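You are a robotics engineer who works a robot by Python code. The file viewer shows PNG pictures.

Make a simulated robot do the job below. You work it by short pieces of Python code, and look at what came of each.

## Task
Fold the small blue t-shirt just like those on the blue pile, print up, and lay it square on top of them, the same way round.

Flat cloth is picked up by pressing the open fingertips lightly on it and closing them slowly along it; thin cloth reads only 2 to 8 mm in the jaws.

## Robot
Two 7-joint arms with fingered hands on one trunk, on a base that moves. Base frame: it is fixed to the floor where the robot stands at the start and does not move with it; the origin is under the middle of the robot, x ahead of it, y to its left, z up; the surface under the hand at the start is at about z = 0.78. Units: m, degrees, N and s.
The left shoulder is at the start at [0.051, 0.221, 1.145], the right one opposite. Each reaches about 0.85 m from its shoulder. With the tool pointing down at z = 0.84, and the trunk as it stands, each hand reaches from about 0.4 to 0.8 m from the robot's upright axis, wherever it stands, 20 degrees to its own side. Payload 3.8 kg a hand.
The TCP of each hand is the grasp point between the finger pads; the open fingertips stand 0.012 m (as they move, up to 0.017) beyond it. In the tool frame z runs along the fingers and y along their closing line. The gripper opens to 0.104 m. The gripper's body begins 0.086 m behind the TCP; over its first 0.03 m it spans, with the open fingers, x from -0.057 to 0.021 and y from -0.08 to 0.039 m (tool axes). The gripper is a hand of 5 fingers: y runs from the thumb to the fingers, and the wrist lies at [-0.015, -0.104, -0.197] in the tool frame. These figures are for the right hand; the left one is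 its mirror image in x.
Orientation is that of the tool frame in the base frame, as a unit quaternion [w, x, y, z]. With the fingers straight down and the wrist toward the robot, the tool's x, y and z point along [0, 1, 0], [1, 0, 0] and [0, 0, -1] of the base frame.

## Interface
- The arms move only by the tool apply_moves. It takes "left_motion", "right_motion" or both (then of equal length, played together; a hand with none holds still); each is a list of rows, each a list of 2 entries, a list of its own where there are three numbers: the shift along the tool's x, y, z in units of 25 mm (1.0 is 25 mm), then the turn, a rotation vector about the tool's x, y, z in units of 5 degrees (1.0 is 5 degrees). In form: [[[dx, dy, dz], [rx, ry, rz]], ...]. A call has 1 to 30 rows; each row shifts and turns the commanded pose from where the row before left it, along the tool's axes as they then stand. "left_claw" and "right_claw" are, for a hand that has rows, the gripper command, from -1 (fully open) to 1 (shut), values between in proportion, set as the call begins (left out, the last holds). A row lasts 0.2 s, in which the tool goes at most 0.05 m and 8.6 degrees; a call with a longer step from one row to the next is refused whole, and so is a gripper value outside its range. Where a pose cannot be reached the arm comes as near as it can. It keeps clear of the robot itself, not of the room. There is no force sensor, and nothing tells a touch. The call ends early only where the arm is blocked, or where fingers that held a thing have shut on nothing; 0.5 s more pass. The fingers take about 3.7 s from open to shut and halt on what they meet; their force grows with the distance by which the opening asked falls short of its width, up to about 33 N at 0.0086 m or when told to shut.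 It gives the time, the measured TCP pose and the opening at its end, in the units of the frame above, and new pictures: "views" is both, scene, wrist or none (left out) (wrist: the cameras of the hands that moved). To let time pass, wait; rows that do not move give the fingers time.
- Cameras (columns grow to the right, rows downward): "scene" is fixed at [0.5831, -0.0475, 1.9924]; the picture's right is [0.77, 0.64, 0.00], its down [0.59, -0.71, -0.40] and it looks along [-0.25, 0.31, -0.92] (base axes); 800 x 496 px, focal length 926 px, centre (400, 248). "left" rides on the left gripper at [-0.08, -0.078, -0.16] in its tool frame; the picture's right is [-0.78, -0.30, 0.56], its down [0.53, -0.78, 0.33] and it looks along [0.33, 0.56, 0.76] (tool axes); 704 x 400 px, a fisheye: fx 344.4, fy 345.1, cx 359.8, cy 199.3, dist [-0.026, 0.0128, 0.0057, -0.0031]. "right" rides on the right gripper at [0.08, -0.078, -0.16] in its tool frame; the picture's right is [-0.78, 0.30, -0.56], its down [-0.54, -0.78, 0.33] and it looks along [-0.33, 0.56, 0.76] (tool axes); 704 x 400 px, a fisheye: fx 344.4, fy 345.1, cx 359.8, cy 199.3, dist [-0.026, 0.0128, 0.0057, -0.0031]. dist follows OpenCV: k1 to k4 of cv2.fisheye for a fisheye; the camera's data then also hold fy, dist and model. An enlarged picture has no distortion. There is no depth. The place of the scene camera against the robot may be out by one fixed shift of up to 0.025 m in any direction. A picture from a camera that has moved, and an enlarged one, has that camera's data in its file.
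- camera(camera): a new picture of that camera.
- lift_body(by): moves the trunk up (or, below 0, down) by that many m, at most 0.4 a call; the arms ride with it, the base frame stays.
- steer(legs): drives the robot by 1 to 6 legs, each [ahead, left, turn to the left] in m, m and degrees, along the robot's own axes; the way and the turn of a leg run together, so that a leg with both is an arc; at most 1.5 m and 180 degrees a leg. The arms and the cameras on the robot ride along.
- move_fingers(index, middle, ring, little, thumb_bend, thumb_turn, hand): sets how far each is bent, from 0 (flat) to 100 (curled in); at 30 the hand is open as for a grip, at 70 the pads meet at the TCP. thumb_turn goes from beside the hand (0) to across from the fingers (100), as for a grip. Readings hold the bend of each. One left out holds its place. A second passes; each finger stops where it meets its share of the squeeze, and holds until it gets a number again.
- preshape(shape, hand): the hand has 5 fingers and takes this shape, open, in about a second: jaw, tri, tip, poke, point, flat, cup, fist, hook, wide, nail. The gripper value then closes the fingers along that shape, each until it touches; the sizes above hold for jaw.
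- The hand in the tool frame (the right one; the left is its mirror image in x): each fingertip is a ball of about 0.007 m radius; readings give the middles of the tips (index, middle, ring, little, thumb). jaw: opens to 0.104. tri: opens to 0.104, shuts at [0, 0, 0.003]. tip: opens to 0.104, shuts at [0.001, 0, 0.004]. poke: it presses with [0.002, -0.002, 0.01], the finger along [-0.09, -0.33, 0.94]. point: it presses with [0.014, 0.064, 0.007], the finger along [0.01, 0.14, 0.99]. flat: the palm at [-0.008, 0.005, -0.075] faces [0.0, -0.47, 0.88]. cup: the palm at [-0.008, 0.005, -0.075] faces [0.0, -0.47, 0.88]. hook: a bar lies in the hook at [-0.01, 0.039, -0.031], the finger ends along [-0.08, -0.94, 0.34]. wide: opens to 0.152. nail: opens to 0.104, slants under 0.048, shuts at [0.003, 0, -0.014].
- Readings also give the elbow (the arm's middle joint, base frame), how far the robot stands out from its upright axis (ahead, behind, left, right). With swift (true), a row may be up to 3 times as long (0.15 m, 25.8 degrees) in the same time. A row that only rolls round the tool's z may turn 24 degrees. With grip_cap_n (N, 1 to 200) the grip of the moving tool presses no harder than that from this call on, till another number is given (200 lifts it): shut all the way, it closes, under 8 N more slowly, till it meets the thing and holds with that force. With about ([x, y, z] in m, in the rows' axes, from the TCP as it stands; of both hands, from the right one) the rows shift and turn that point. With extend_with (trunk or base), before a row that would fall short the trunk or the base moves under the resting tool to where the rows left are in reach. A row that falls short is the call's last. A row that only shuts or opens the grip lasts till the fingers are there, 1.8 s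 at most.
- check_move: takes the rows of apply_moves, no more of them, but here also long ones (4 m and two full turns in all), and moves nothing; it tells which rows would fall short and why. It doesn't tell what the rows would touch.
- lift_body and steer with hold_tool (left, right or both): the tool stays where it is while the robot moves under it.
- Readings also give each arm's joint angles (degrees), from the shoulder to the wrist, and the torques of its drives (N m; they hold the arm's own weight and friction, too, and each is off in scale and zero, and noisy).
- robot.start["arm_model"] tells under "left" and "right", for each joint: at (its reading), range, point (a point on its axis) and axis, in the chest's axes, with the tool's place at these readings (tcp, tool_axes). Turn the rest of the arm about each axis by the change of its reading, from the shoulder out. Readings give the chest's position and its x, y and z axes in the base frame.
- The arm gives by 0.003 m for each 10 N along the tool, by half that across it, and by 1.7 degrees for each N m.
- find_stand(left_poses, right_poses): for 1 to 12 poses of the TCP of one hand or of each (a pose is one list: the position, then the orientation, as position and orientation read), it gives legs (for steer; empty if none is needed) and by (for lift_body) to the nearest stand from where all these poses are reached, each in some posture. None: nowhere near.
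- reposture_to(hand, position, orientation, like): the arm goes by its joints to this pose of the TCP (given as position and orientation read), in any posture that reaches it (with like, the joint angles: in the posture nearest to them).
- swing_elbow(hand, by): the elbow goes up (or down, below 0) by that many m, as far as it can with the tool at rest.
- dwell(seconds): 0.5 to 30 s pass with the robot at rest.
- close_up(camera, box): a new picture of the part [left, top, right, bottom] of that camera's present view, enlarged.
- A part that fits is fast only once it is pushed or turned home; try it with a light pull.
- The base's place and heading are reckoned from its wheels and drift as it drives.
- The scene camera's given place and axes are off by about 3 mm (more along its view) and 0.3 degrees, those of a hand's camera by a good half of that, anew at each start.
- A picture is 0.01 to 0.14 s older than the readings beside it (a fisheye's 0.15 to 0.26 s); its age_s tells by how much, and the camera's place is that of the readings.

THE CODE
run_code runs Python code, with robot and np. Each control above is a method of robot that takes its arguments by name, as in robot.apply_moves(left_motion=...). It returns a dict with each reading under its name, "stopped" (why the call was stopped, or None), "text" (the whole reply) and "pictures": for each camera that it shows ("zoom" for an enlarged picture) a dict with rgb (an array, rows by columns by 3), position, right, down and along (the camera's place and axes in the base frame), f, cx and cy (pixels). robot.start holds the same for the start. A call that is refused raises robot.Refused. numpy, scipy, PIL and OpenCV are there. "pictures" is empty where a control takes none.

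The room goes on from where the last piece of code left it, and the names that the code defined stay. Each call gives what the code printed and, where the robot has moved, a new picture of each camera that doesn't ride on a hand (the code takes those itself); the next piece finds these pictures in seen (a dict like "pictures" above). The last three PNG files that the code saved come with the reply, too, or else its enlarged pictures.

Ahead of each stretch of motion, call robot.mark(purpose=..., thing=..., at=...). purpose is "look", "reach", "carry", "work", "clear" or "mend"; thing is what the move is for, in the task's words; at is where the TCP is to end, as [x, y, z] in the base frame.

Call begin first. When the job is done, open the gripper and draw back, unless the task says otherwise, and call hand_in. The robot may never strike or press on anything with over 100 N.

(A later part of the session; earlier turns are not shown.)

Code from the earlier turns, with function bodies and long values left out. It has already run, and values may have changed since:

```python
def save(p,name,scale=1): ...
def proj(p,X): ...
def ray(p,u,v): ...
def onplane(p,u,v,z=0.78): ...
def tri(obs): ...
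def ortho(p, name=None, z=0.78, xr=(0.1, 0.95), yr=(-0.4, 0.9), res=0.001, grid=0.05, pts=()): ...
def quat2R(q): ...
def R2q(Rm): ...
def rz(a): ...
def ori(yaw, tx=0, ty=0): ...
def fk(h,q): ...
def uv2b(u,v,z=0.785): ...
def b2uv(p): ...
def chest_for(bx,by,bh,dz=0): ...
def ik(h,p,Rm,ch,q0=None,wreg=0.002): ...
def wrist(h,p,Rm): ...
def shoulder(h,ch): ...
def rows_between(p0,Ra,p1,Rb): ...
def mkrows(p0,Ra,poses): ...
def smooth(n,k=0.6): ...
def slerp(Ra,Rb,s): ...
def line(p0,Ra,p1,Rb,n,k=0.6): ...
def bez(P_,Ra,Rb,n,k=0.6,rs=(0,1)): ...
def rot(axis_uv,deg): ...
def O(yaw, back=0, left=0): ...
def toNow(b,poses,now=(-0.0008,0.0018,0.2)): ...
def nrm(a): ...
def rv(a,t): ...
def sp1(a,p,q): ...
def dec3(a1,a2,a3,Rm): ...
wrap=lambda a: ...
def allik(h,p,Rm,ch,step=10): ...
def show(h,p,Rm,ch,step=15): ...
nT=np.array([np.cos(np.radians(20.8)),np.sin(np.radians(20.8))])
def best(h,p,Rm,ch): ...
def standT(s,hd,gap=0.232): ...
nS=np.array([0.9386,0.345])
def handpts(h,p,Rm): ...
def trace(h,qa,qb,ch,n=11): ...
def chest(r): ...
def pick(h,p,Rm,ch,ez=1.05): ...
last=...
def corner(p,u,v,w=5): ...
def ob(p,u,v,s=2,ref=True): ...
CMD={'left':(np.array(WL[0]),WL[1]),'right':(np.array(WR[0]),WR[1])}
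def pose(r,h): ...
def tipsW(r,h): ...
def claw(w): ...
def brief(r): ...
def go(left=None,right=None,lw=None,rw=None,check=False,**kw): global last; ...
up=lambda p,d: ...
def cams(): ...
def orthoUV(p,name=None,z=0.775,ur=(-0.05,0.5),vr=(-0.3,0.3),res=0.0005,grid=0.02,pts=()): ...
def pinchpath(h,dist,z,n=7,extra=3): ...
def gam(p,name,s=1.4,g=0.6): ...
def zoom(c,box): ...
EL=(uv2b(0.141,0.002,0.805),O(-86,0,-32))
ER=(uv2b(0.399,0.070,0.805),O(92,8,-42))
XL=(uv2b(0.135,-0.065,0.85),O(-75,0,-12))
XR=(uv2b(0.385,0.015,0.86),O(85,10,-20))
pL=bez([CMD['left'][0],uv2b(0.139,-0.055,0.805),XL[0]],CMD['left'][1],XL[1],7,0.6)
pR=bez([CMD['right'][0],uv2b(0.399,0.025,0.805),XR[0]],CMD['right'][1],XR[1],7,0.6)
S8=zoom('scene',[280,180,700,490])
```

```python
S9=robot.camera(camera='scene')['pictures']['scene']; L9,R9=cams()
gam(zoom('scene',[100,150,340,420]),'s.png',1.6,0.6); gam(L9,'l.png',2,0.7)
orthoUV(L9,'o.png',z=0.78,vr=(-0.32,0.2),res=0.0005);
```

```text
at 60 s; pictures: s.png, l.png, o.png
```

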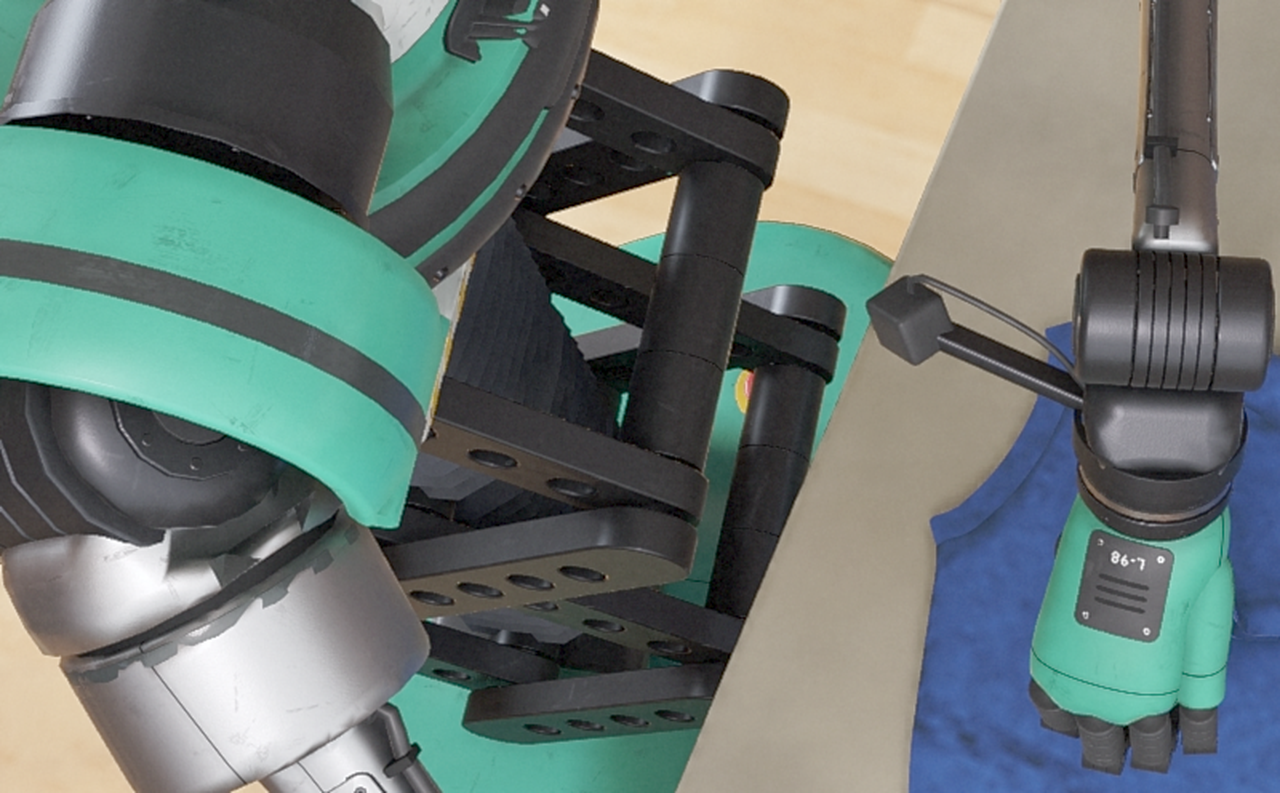

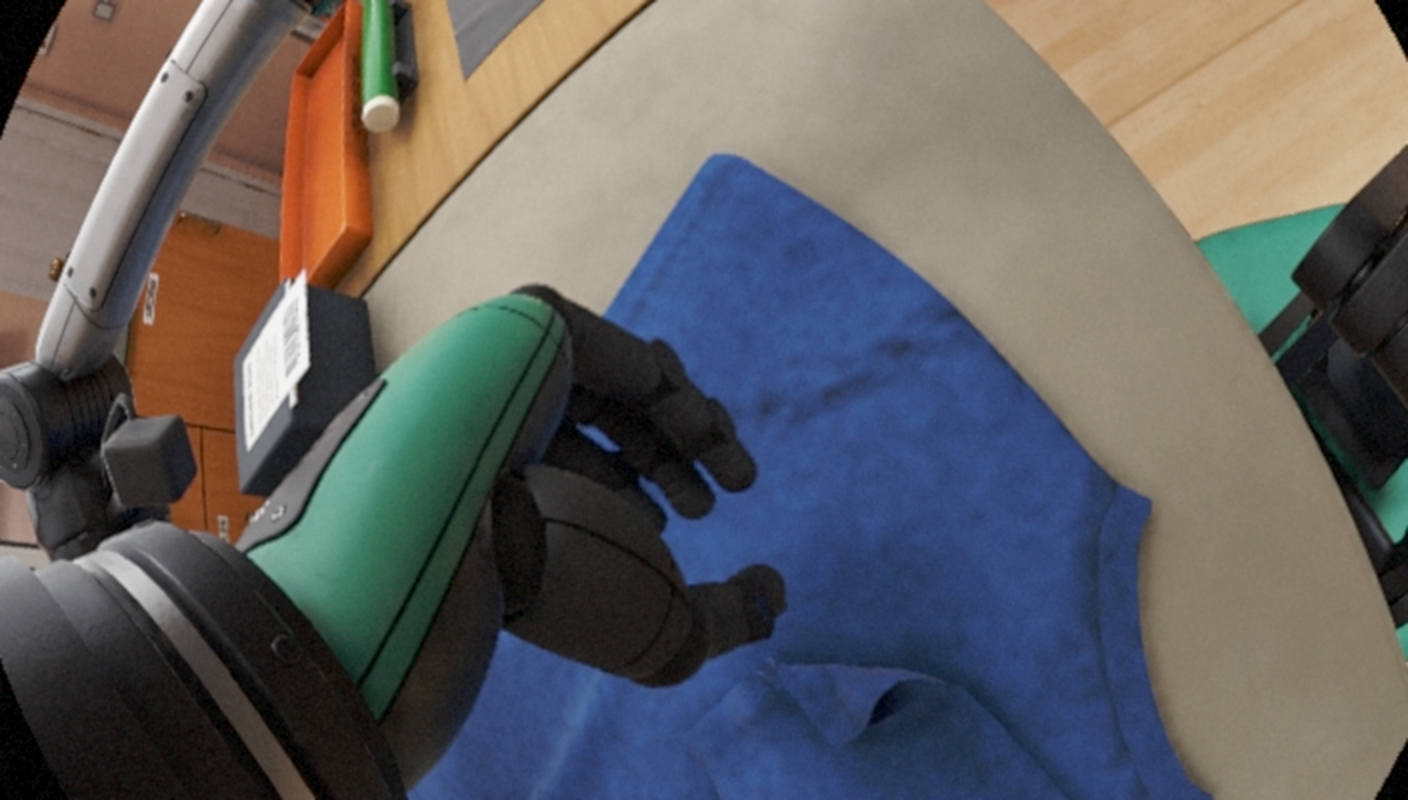

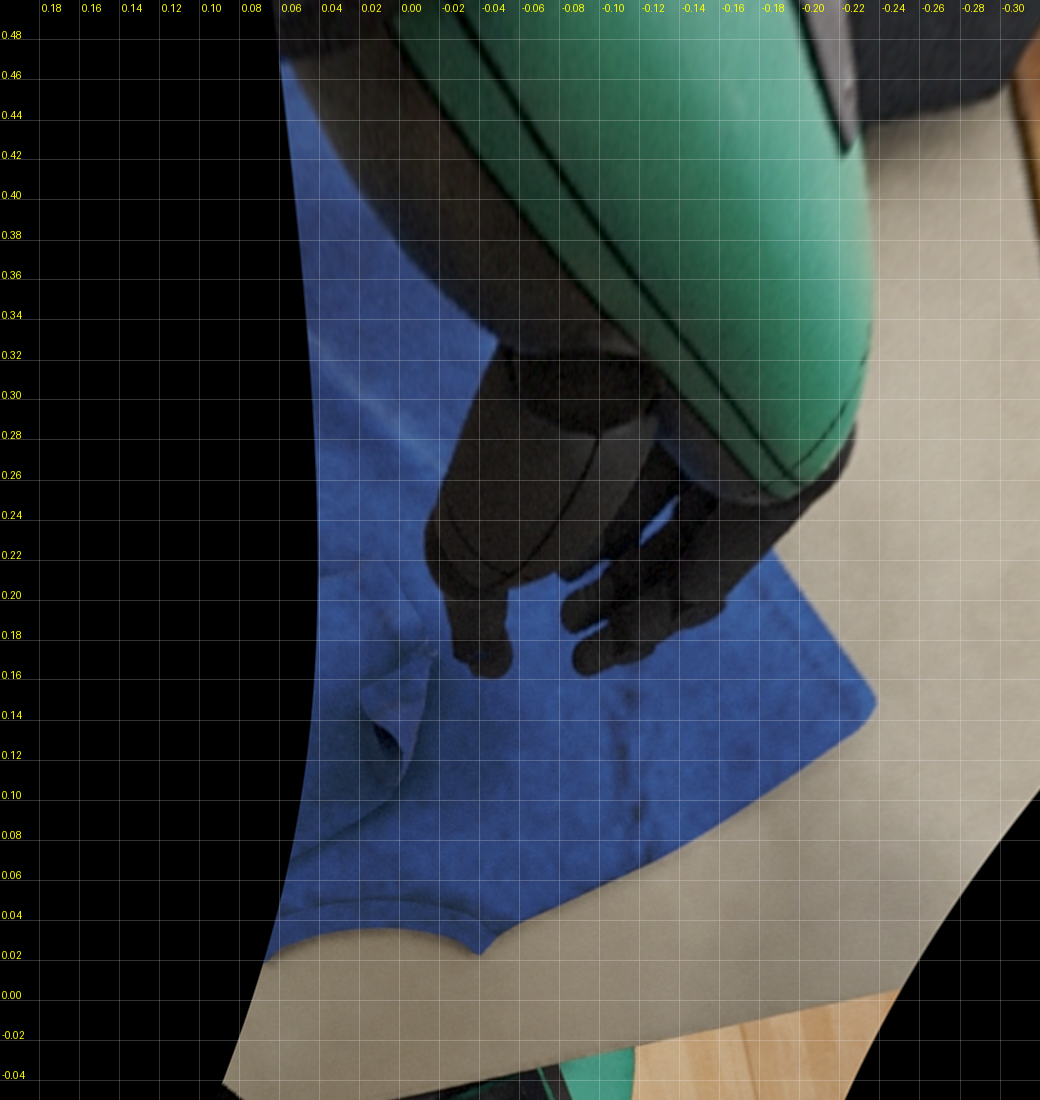

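```python
ZL=zoom('left',[330,270,530,400]); gam(ZL,'l.png',1.5,0.6); gam(R9,'r.png',2,0.7)
X,e=tri([(L9,1295/2,280/2),(S9,224/1.0,339/1.0)]); print(X,e); b=np.array(last['robot x, y, heading']); print(rz(-b[2])[:2,:2]@(X[:2]-b[:2]), X[:2]@nT)
```

```text
[0.12953853 0.10831792 0.68803158] [0.011937742586842241, 0.011937742586842246]
[ 0.13503221 -0.12061185] 0.15956039062163674
at 60 s; pictures: l.png, r.png
```

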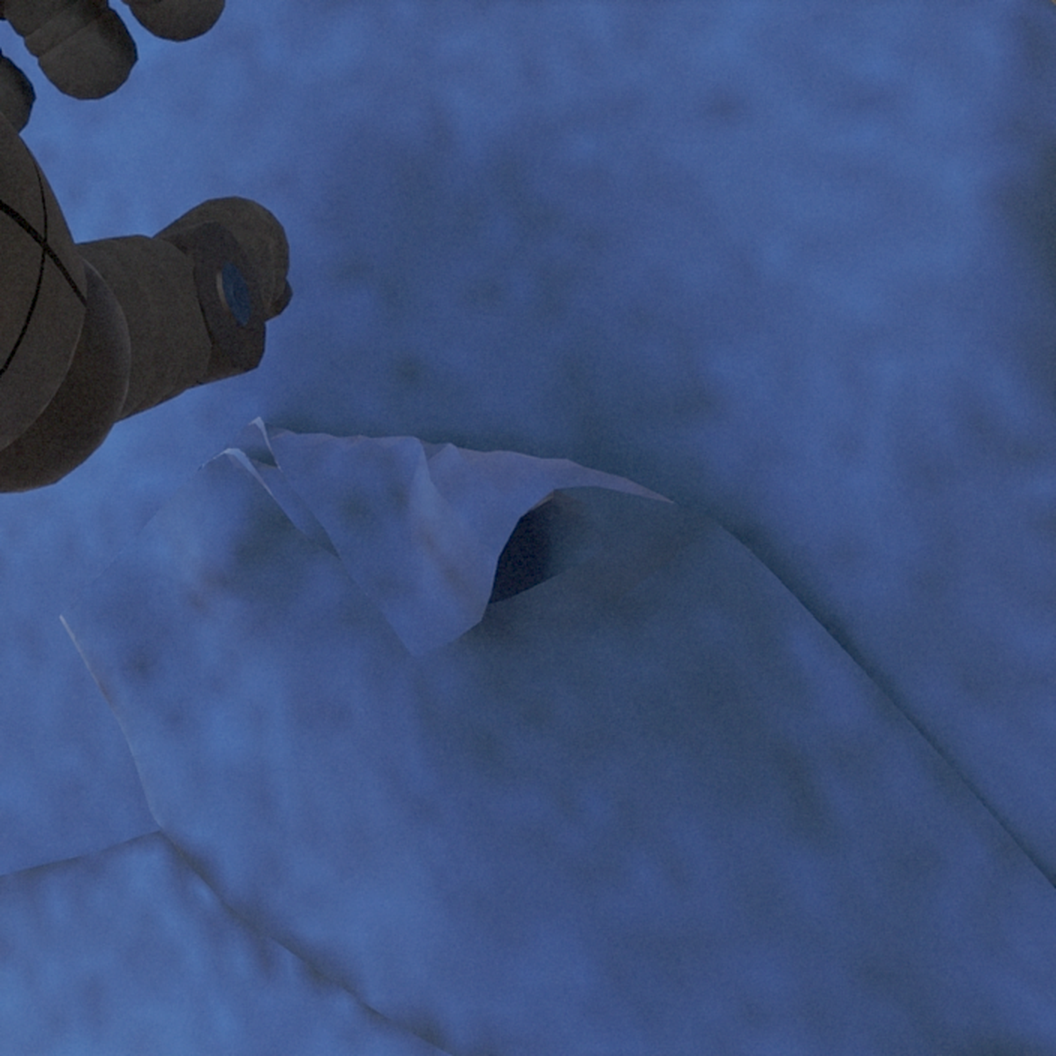

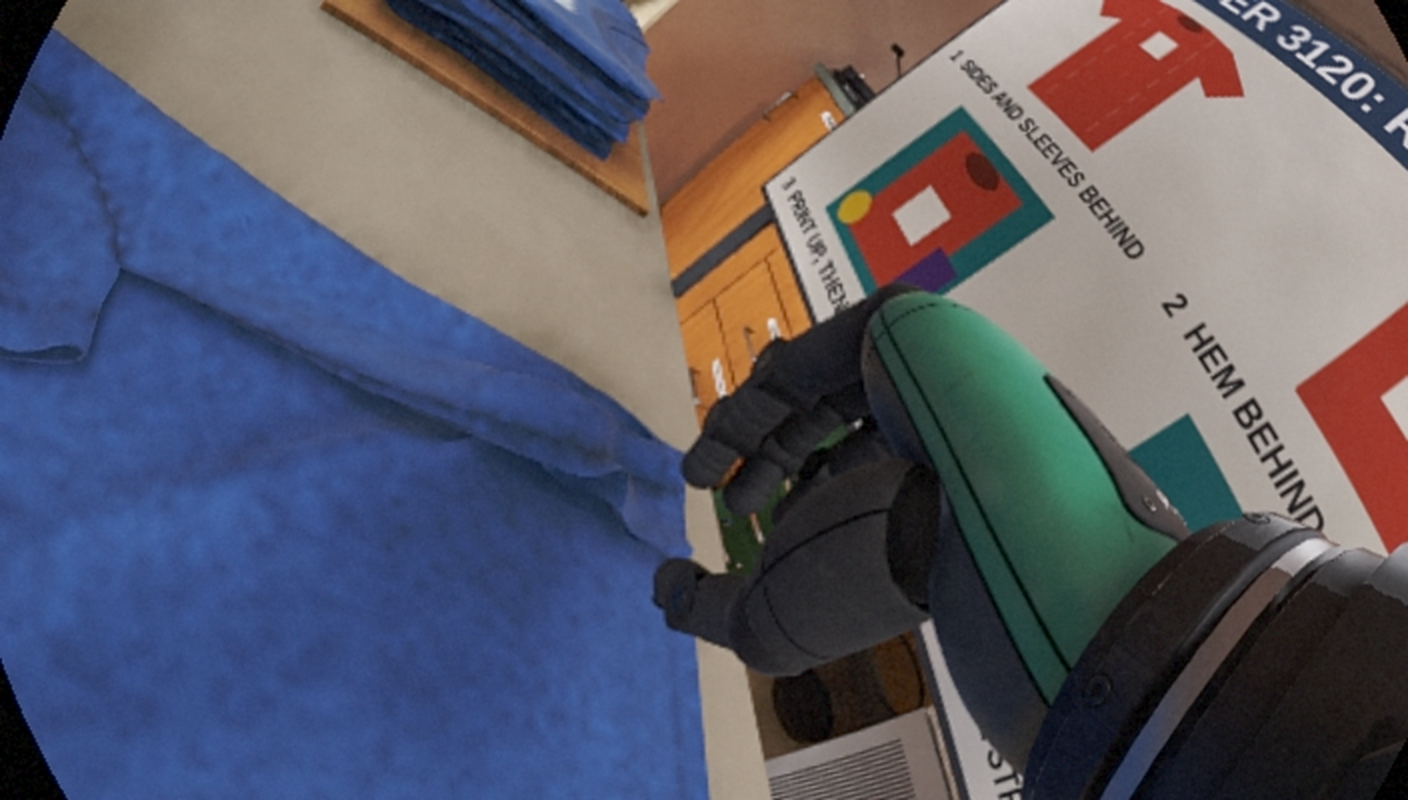

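```python
A=(uv2b(0.130,0.055,0.799),O(-86,0,0)); Bp=(uv2b(0.134,-0.035,0.797),O(-86,0,0)); Cp=(uv2b(0.15,-0.08,0.86),O(-80,0,0))
pL=bez([CMD['left'][0],uv2b(0.132,0.02,0.85),uv2b(0.130,0.075,0.83),A[0]],CMD['left'][1],A[1],6,0.4)
pL+=line(*A,*Bp,6,0.2); pL+=bez([Bp[0],uv2b(0.136,-0.075,0.80),Cp[0]],Bp[1],Cp[1],4,0.3)
go(pL,check=True)
robot.mark(purpose='mend',thing='turned-back corner of the left sleeve',at=[float(x) for x in Bp[0]])
r=go(pL)
L9,R9=cams(); gam(zoom('left',[300,220,600,400]),'l.png',1.5,0.6)
S8=zoom('scene',[280,180,700,490]); orthoUV(S8,'s.png',z=0.783,vr=(-0.2,0.25),res=0.0005);
```

```text
every row is in reach
t 63.7 stopped None
left [0.3739 0.1796 0.8597] uv [ 0.1503 -0.0794] dev mm [ 0.2  0.6 -0.3] deg [ 0.1  0.  -0.1] w 0.0232 bend [62.0, 62.0, 62.0, 61.0, 61.0, 100.0]
    q [70.0, 4.7, -74.2, 87.0, 78.0, -67.4, -29.1] tq [11.43, -3.92, 7.91, 2.5, 0.35, 0.63, -0.15]
    tips z [0.8558 0.8563 0.8586 0.8724 0.8572] tips tool [-0.0062, 0.0182, 0.0039] [0.011, 0.0181, 0.0034] [0.0002, -0.0187, 0.0025]
right [0.5899 0.3112 0.8585] uv [0.3851 0.0145] dev mm [ 0.2 -0.5 -1.5] deg [ 0.1 -0.1 -0.1] w 0.0223 bend [62.0, 61.0, 61.0, 62.0, 62.0, 100.0]
    q [48.7, 40.3, -33.4, 76.2, 92.8, -54.1, -60.3] tq [14.78, 3.79, 7.17, 4.59, 0.61, 0.45, 0.09]
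    tips z [0.8608 0.8629 0.8679 0.8826 0.8494] tips tool [0.0065, 0.0173, 0.0032] [-0.0108, 0.0175, 0.0035] [0.0008, -0.019, 0.0024]
["left joints allow a turn about the tool's z of: [70.0, -120.0]"]
at 64 s; pictures: scene, l.png, s.png
```

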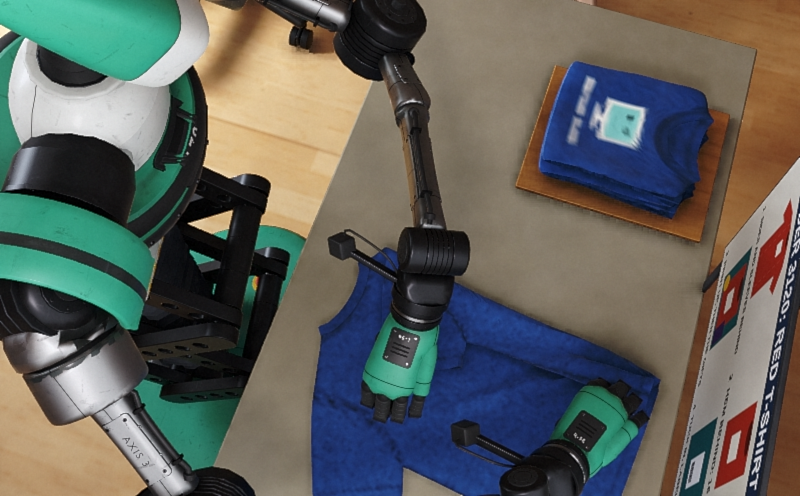

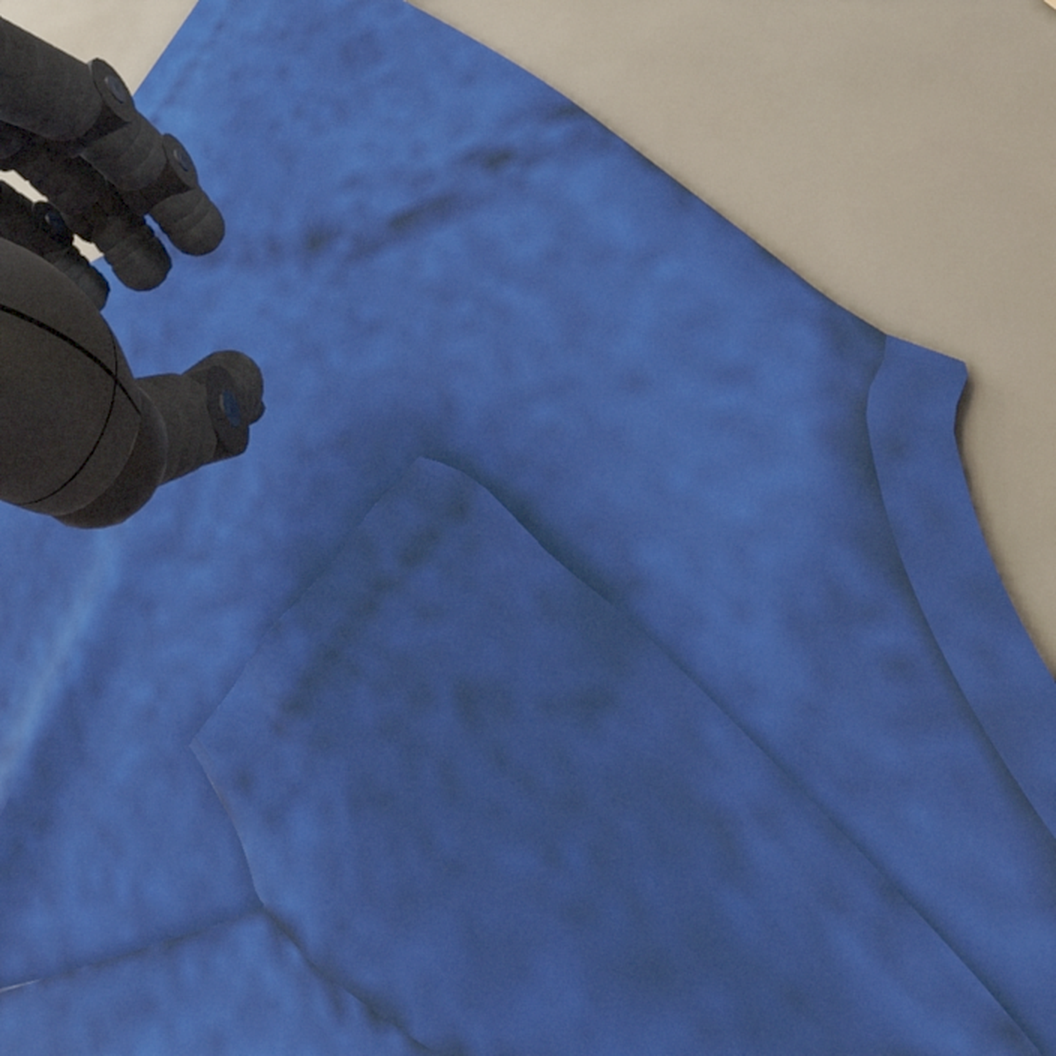

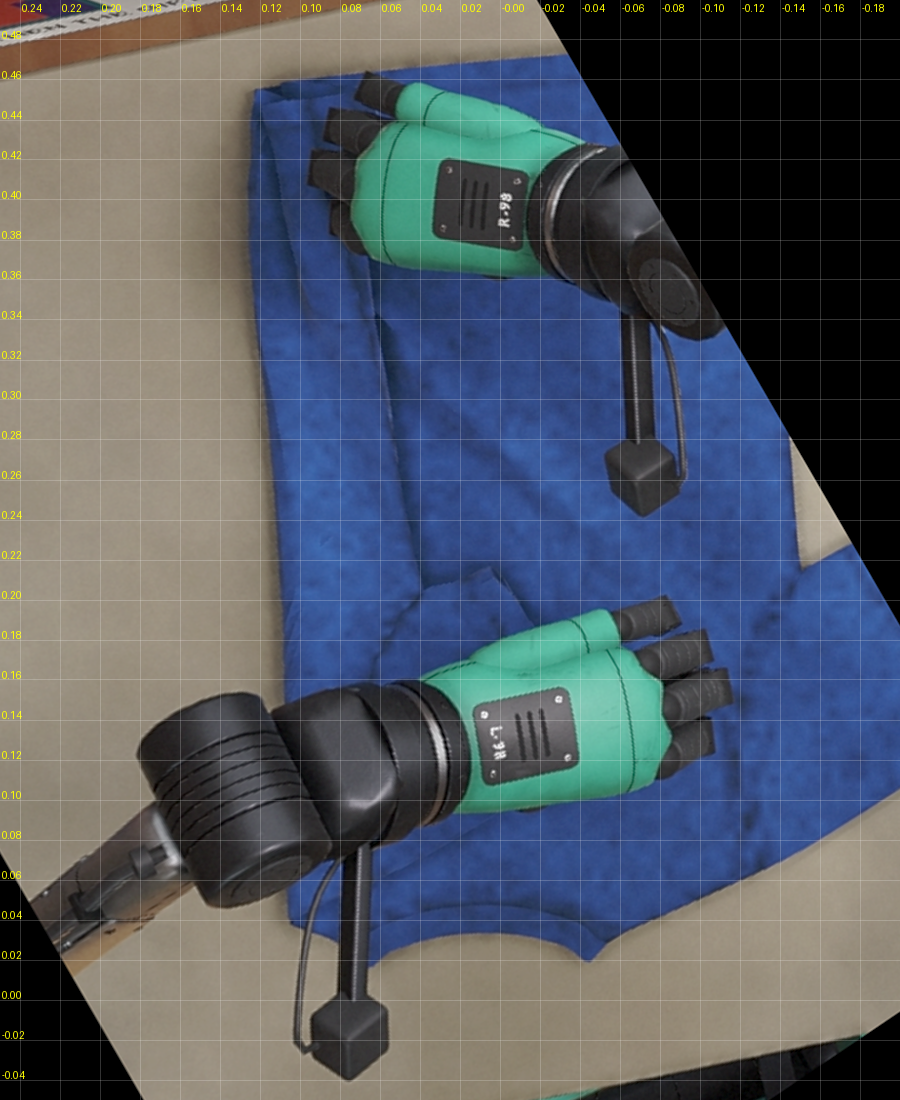

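```python
Rs=O(84,4,10)
def tcp_for_tip(u,v,zc,Rm,tip): return uv2b(u,v,zc)-Rm@np.array(tip)
tip=[-0.011,0.032,0.004]
A=(tcp_for_tip(0.413,0.113,0.7935,Rs,tip),Rs); Bp=(tcp_for_tip(0.417,0.040,0.791,Rs,tip),Rs); Cp=(uv2b(0.37,-0.045,0.87),O(84,8,0))
pR=bez([CMD['right'][0],up(A[0],0.04),A[0]],CMD['right'][1],A[1],7,0.7)
p2=line(*A,*Bp,7,0.2); p2+=bez([Bp[0],Bp[0]+uv2b(0,-0.04,0.003)-uv2b(0,0,0),Cp[0]],Bp[1],Cp[1],5,0.3)
go(right=pR+p2,check=True)
print(b2uv(A[0]),A[0],(0.775-handpts('right',*A)[:,:2]@nS).round(3))
robot.mark(purpose='mend',thing='turned-back left hem corner',at=[float(x) for x in Bp[0]])
r=go(right=pR,rw=0.05)
gam(zoom('right',[200,130,430,350]),'r.png',1.5,0.6); gam(zoom('scene',[540,310,700,440]),'s2.png',1.6,0.6)
```

```text
every row is in reach
[0.39847112 0.083311  ] [0.5916268  0.38126605 0.80177496] [0.071 0.106 0.015 0.091 0.025 0.212 0.2   0.11 ]
t 65.5 stopped None
left [0.3739 0.18   0.8594] uv [ 0.1504 -0.079 ] dev mm [ 0.2  1.  -0.6] deg [ 0.1  0.  -0.1] w 0.0232 bend [62.0, 62.0, 62.0, 61.0, 61.0, 100.0]
    q [70.0, 4.7, -74.2, 87.0, 78.0, -67.4, -29.2] tq [10.93, -3.16, 7.66, 2.72, 0.25, 0.72, -0.13]
    tips z [0.8555 0.856  0.8583 0.8721 0.8569] tips tool [-0.0062, 0.0182, 0.0039] [0.011, 0.0181, 0.0034] [0.0002, -0.0187, 0.0025]
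right [0.5916 0.3813 0.8003] uv [0.3985 0.0833] dev mm [-0.   0.  -1.5] deg [-0.1  0.3  0.1] w 0.0493 bend [51.0, 51.0, 51.0, 51.0, 51.0, 100.0]
    q [73.0, 15.2, -53.7, 40.7, 69.8, -66.4, -49.3] tq [18.83, -1.04, 4.76, 3.94, 0.3, 0.3, 0.05]
    tips z [0.79   0.7921 0.7965 0.8099 0.8024] tips tool [0.006, 0.0323, 0.0045] [-0.0111, 0.0322, 0.0038] [0.0, -0.0327, 0.0034]
["right joints allow a turn about the tool's z of: [70.0, -10.0]"]
at 65 s; pictures: scene, r.png, s2.png
```

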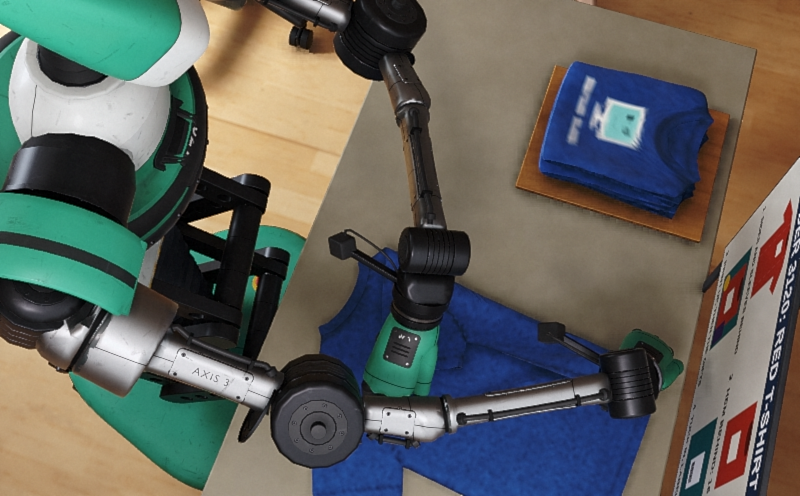

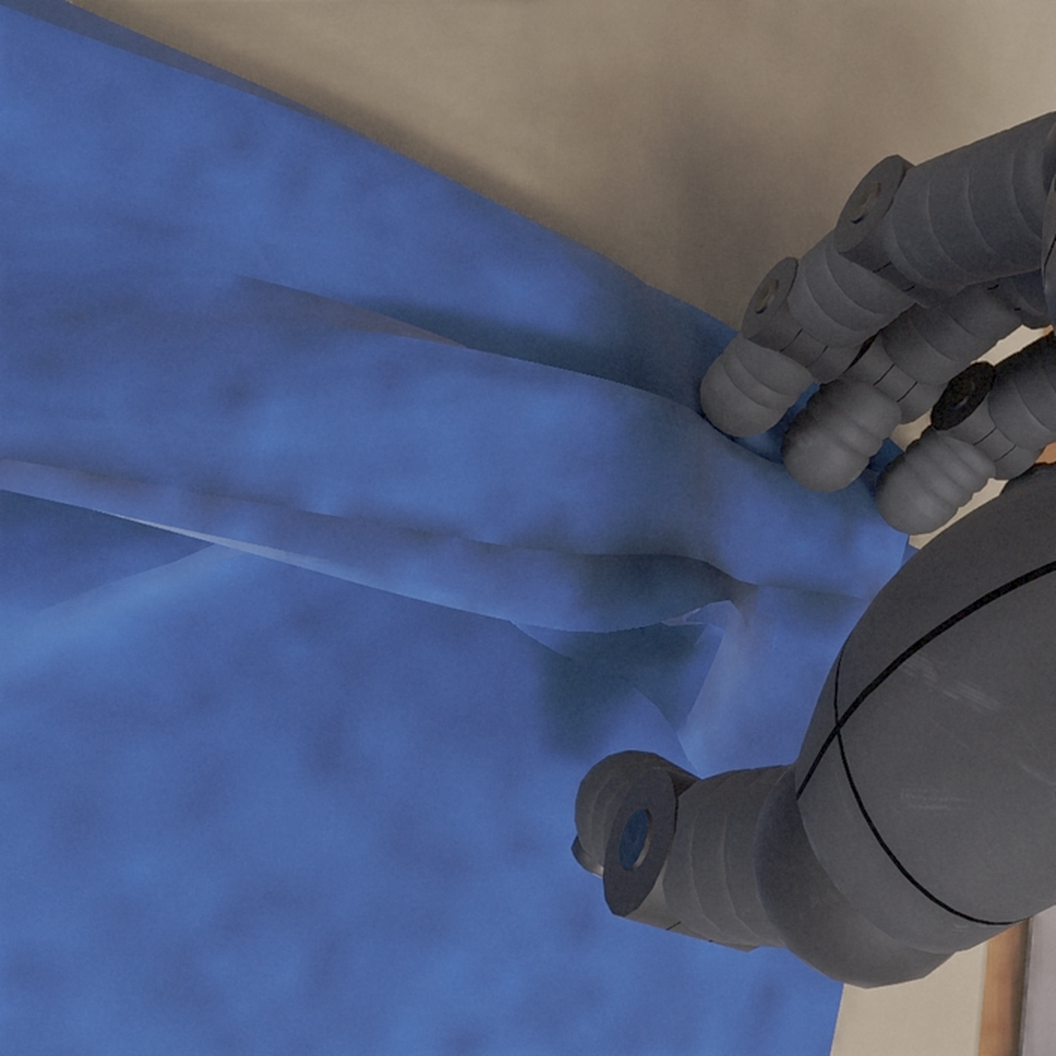

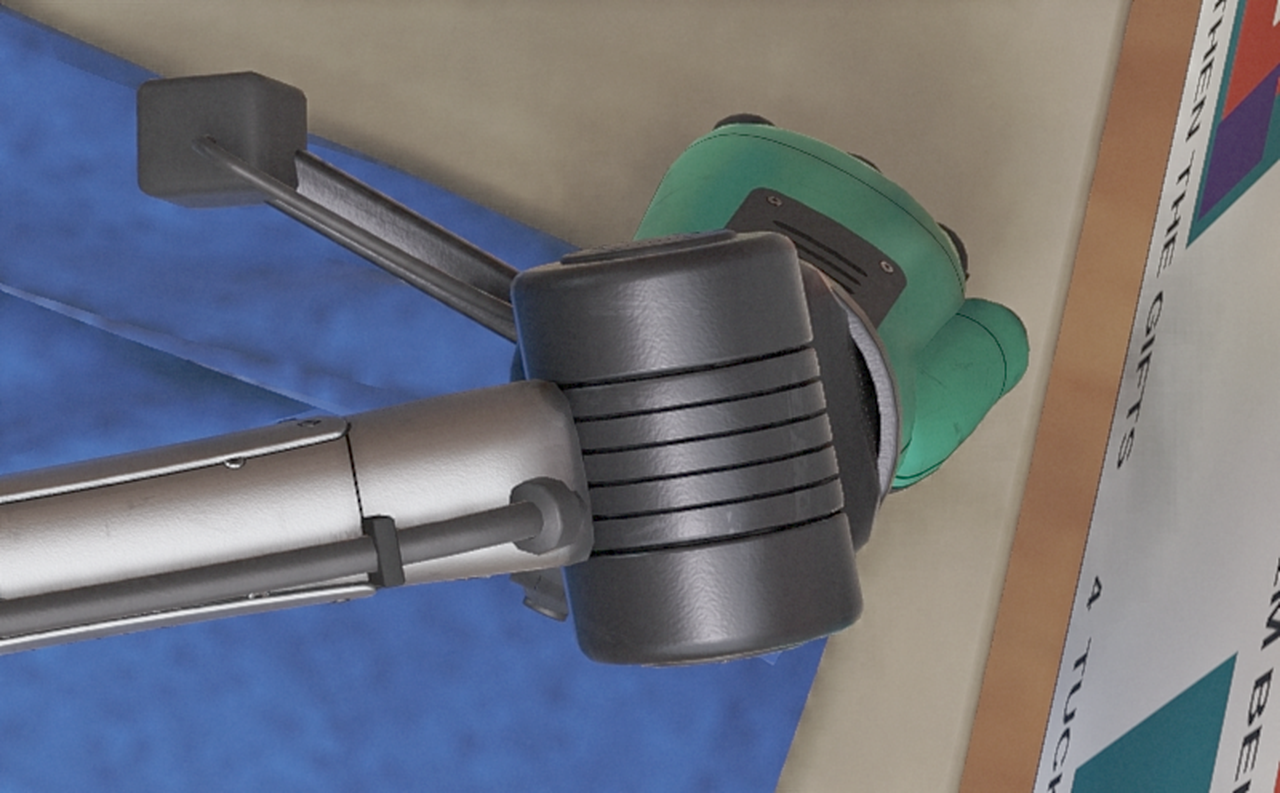

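```python
Bp=(tcp_for_tip(0.416,0.052,0.7945,Rs,tip),Rs)
p2=line(up(A[0],0.0015),Rs,*Bp,7,0.3)
r=go(right=p2)
gam(zoom('right',[200,130,430,350]),'r.png',1.5,0.6)
S8=zoom('scene',[280,180,700,490]); orthoUV(S8,'s.png',z=0.783,vr=(-0.2,0.25),res=0.0005);
```

```text
t 67.3 stopped None
left [0.3739 0.1799 0.8594] uv [ 0.1504 -0.0791] dev mm [ 0.2  0.9 -0.6] deg [ 0.   0.  -0.1] w 0.0232 bend [62.0, 62.0, 62.0, 61.0, 61.0, 100.0]
    q [69.9, 4.7, -74.2, 87.0, 78.0, -67.4, -29.2] tq [11.38, -3.59, 7.59, 2.66, 0.23, 0.66, -0.09]
    tips z [0.8555 0.856  0.8583 0.8721 0.8569] tips tool [-0.0062, 0.0182, 0.0039] [0.011, 0.0181, 0.0034] [0.0002, -0.0187, 0.0025]
right [0.6053 0.3216 0.8013] uv [0.4021 0.0222] dev mm [ 0.6 -0.  -1.5] deg [0.2 0.2 0.1] w 0.0493 bend [51.0, 51.0, 51.0, 51.0, 51.0, 100.0]
    q [68.1, 25.8, -51.0, 52.5, 71.3, -69.0, -49.5] tq [18.03, -0.21, 5.94, 4.31, 0.38, 0.32, 0.03]
    tips z [0.7911 0.7933 0.7977 0.8111 0.8033] tips tool [0.006, 0.0323, 0.0045] [-0.0111, 0.0322, 0.0038] [0.0, -0.0327, 0.0034]
["right joints allow a turn about the tool's z of: [90.0, -20.0]"]
at 67 s; pictures: scene, r.png, s.png
```

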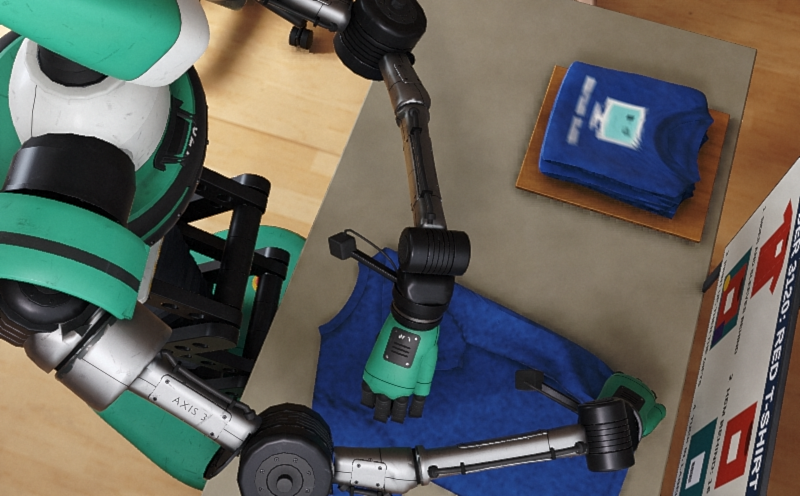

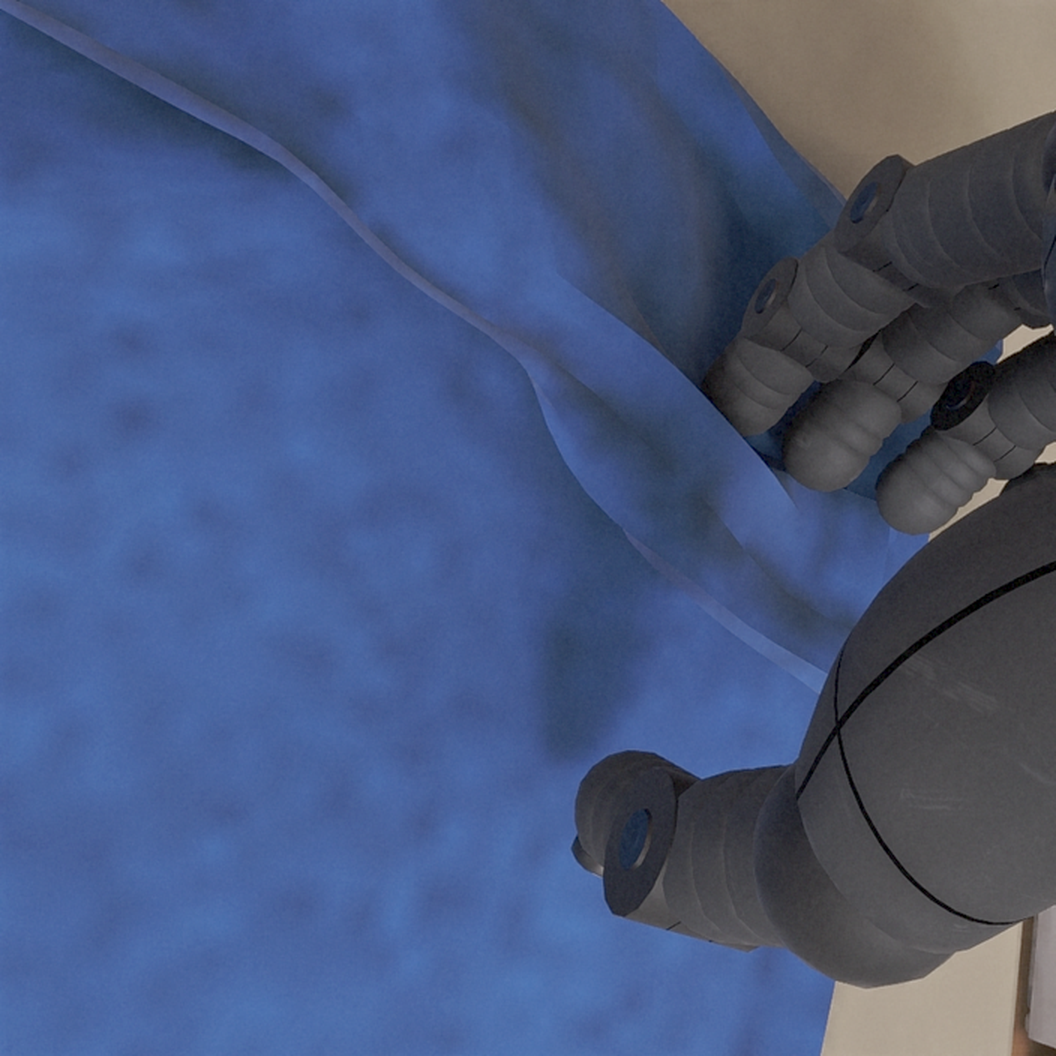

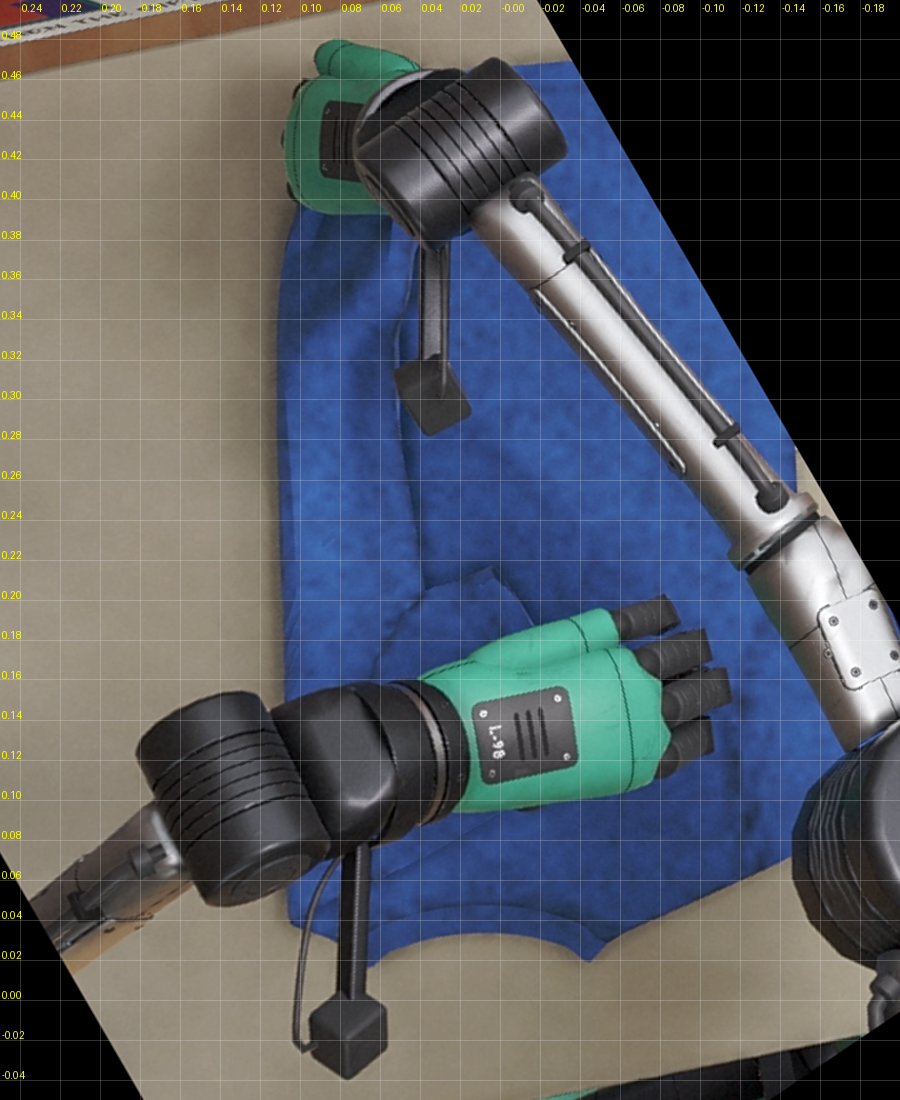

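```python
_n=uv2b(0.018,0.0105); N0=_n[:2].copy(); HU=12.9; print(N0)
keys=[('right',uv2b(0.125,-0.228,0.787),O(80)),('right',uv2b(0.125,0.012,0.805),O(86,0,30)),
('left',uv2b(0.42,-0.16,0.787),O(-10)),('left',uv2b(0.42,-0.16,0.787),O(-25)),('left',uv2b(0.42,-0.03,0.805),O(-10,0,40)),('left',uv2b(0.42,0.06,0.787),O(0)),
('left',uv2b(0.035,0.07,0.787),O(-35)),('right',uv2b(0.035,-0.07,0.787),O(35)),('left',uv2b(0.41,0.07,0.81),O(-35)),('right',uv2b(0.41,-0.07,0.81),O(35))]
for s in [0.146,0.19,0.23]:
    for hd in [-15,-8,0,13]:
        b=standT(s,hd,0.226); c_=chest_for(*b)
        print(s,hd,np.round(b[:2],3),b2uv(b).round(3),' '.join('%.3f/%d'%best(h,p,Rm,c_) for h,p,Rm in keys))
```

```text
[0.2285085  0.24634083]
0.146 -15 [-0.051  0.137] [-0.297 -0.044] 0.508/47 0.576/-1 0.557/56 0.556/58 0.513/80 0.494/58 0.194/-1 0.373/43 0.501/70 0.712/-1
0.146 -8 [-0.051  0.137] [-0.297 -0.044] 0.482/55 0.556/5 0.583/42 0.582/45 0.534/75 0.517/58 0.206/-1 0.352/50 0.522/69 0.687/-1
0.146 0 [-0.051  0.137] [-0.297 -0.044] 0.452/57 0.531/16 0.613/23 0.612/26 0.560/61 0.545/58 0.225/-1 0.328/50 0.549/68 0.657/-1
0.146 13 [-0.051  0.137] [-0.297 -0.044] 0.407/61 0.488/34 0.662/-1 0.662/-1 0.606/36 0.593/37 0.262/60 0.287/48 0.596/42 0.607/30
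0.19 -15 [-0.067  0.178] [-0.303 -0.001] 0.522/49 0.561/4 0.583/46 0.580/49 0.521/80 0.506/55 0.198/-1 0.366/50 0.507/70 0.712/-1
0.19 -8 [-0.067  0.178] [-0.303 -0.001] 0.495/51 0.540/13 0.609/30 0.607/34 0.543/69 0.530/56 0.215/-1 0.344/54 0.530/69 0.686/-1
0.19 0 [-0.067  0.178] [-0.303 -0.001] 0.466/53 0.514/24 0.640/-1 0.637/-1 0.570/57 0.559/55 0.236/-1 0.318/54 0.558/61 0.656/-1
0.19 13 [-0.067  0.178] [-0.303 -0.001] 0.421/57 0.468/41 0.688/-1 0.686/-1 0.617/27 0.608/28 0.276/55 0.276/55 0.606/35 0.606/35
0.23 -15 [-0.081  0.215] [-0.308  0.039] 0.537/46 0.551/10 0.608/34 0.604/39 0.531/74 0.520/54 0.211/-1 0.365/56 0.516/69 0.714/-1
0.23 -8 [-0.081  0.215] [-0.308  0.039] 0.510/47 0.528/19 0.635/-1 0.631/-1 0.554/63 0.545/55 0.230/-1 0.341/57 0.540/68 0.688/-1
0.23 0 [-0.081  0.215] [-0.308  0.039] 0.481/50 0.501/30 0.665/-1 0.662/-1 0.582/50 0.574/48 0.253/49 0.314/58 0.569/56 0.657/-1
0.23 13 [-0.081  0.215] [-0.308  0.039] 0.438/53 0.454/44 0.714/-1 0.710/-1 0.630/-1 0.624/-1 0.294/51 0.272/60 0.618/25 0.607/38
at 67 s; pictures: none, as the robot has not moved
```

```python
WR=(uv2b(0.127,-0.228,0.865),O(80)); WL=(uv2b(0.26,0.085,0.885),O(-12))
p0=CMD['right'][0]
pR=bez([p0,up(p0,0.10),uv2b(0.25,-0.2,0.93),WR[0]],CMD['right'][1],WR[1],15,0.7,rs=(0.1,1))
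pL=bez([CMD['left'][0],uv2b(0.13,0.05,0.90),WL[0]],CMD['left'][1],WL[1],15,0.7)
go(pL,pR,check=True)
robot.mark(purpose='reach',thing='right sleeve and hem corners of the small blue t-shirt',at=[float(x) for x in WR[0]])
r=go(pL,pR,lw=0.035,rw=0.038)
S8=zoom('scene',[280,180,700,490]); orthoUV(S8,'s.png',z=0.783,vr=(-0.2,0.25),res=0.0005); ZH=zoom('scene',[560,330,680,430]); gam(ZH,'s2.png',1.6,0.55)
L9,R9=cams(); gam(L9,'l.png',2,0.7)
```

```text
every row is in reach
t 70.9 stopped None
left [0.4633 0.3877 0.8849] uv [0.2604 0.0854] dev mm [ 0.3  0.5 -0.1] deg [ 0.   0.  -0.1] w 0.0353 bend [57.0, 57.0, 56.0, 57.0, 57.0, 100.0]
    q [73.0, 17.3, -68.7, 87.3, 45.2, -69.5, 33.3] tq [12.9, -1.08, 7.66, 2.53, -0.6, 0.69, -0.07]
    tips z [0.8807 0.8807 0.8838 0.8965 0.8821] tips tool [-0.0064, 0.0241, 0.0042] [0.0112, 0.0242, 0.0042] [0.0001, -0.0242, 0.0028]
right [0.4028 0.0524 0.8638] uv [ 0.1266 -0.228 ] dev mm [-0.4 -0.  -1.2] deg [-0.1 -0.2 -0.2] w 0.036 bend [55.0, 55.0, 55.0, 55.0, 56.0, 100.0]
    q [35.6, 110.9, -53.2, 128.7, 128.3, -34.6, -63.0] tq [5.97, 8.66, 6.86, 0.18, 0.42, 0.28, 0.05]
    tips z [0.8602 0.8599 0.8633 0.8757 0.8613] tips tool [0.0055, 0.0255, 0.0035] [-0.0104, 0.0255, 0.0039] [-0.0006, -0.0259, 0.0026]
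["left joints allow a turn about the tool's z of: [90.0, -100.0]", "right joints allow a turn about the tool's z of: [40.0, -170.0]"]
at 71 s; pictures: scene, s.png, s2.png, l.png
```

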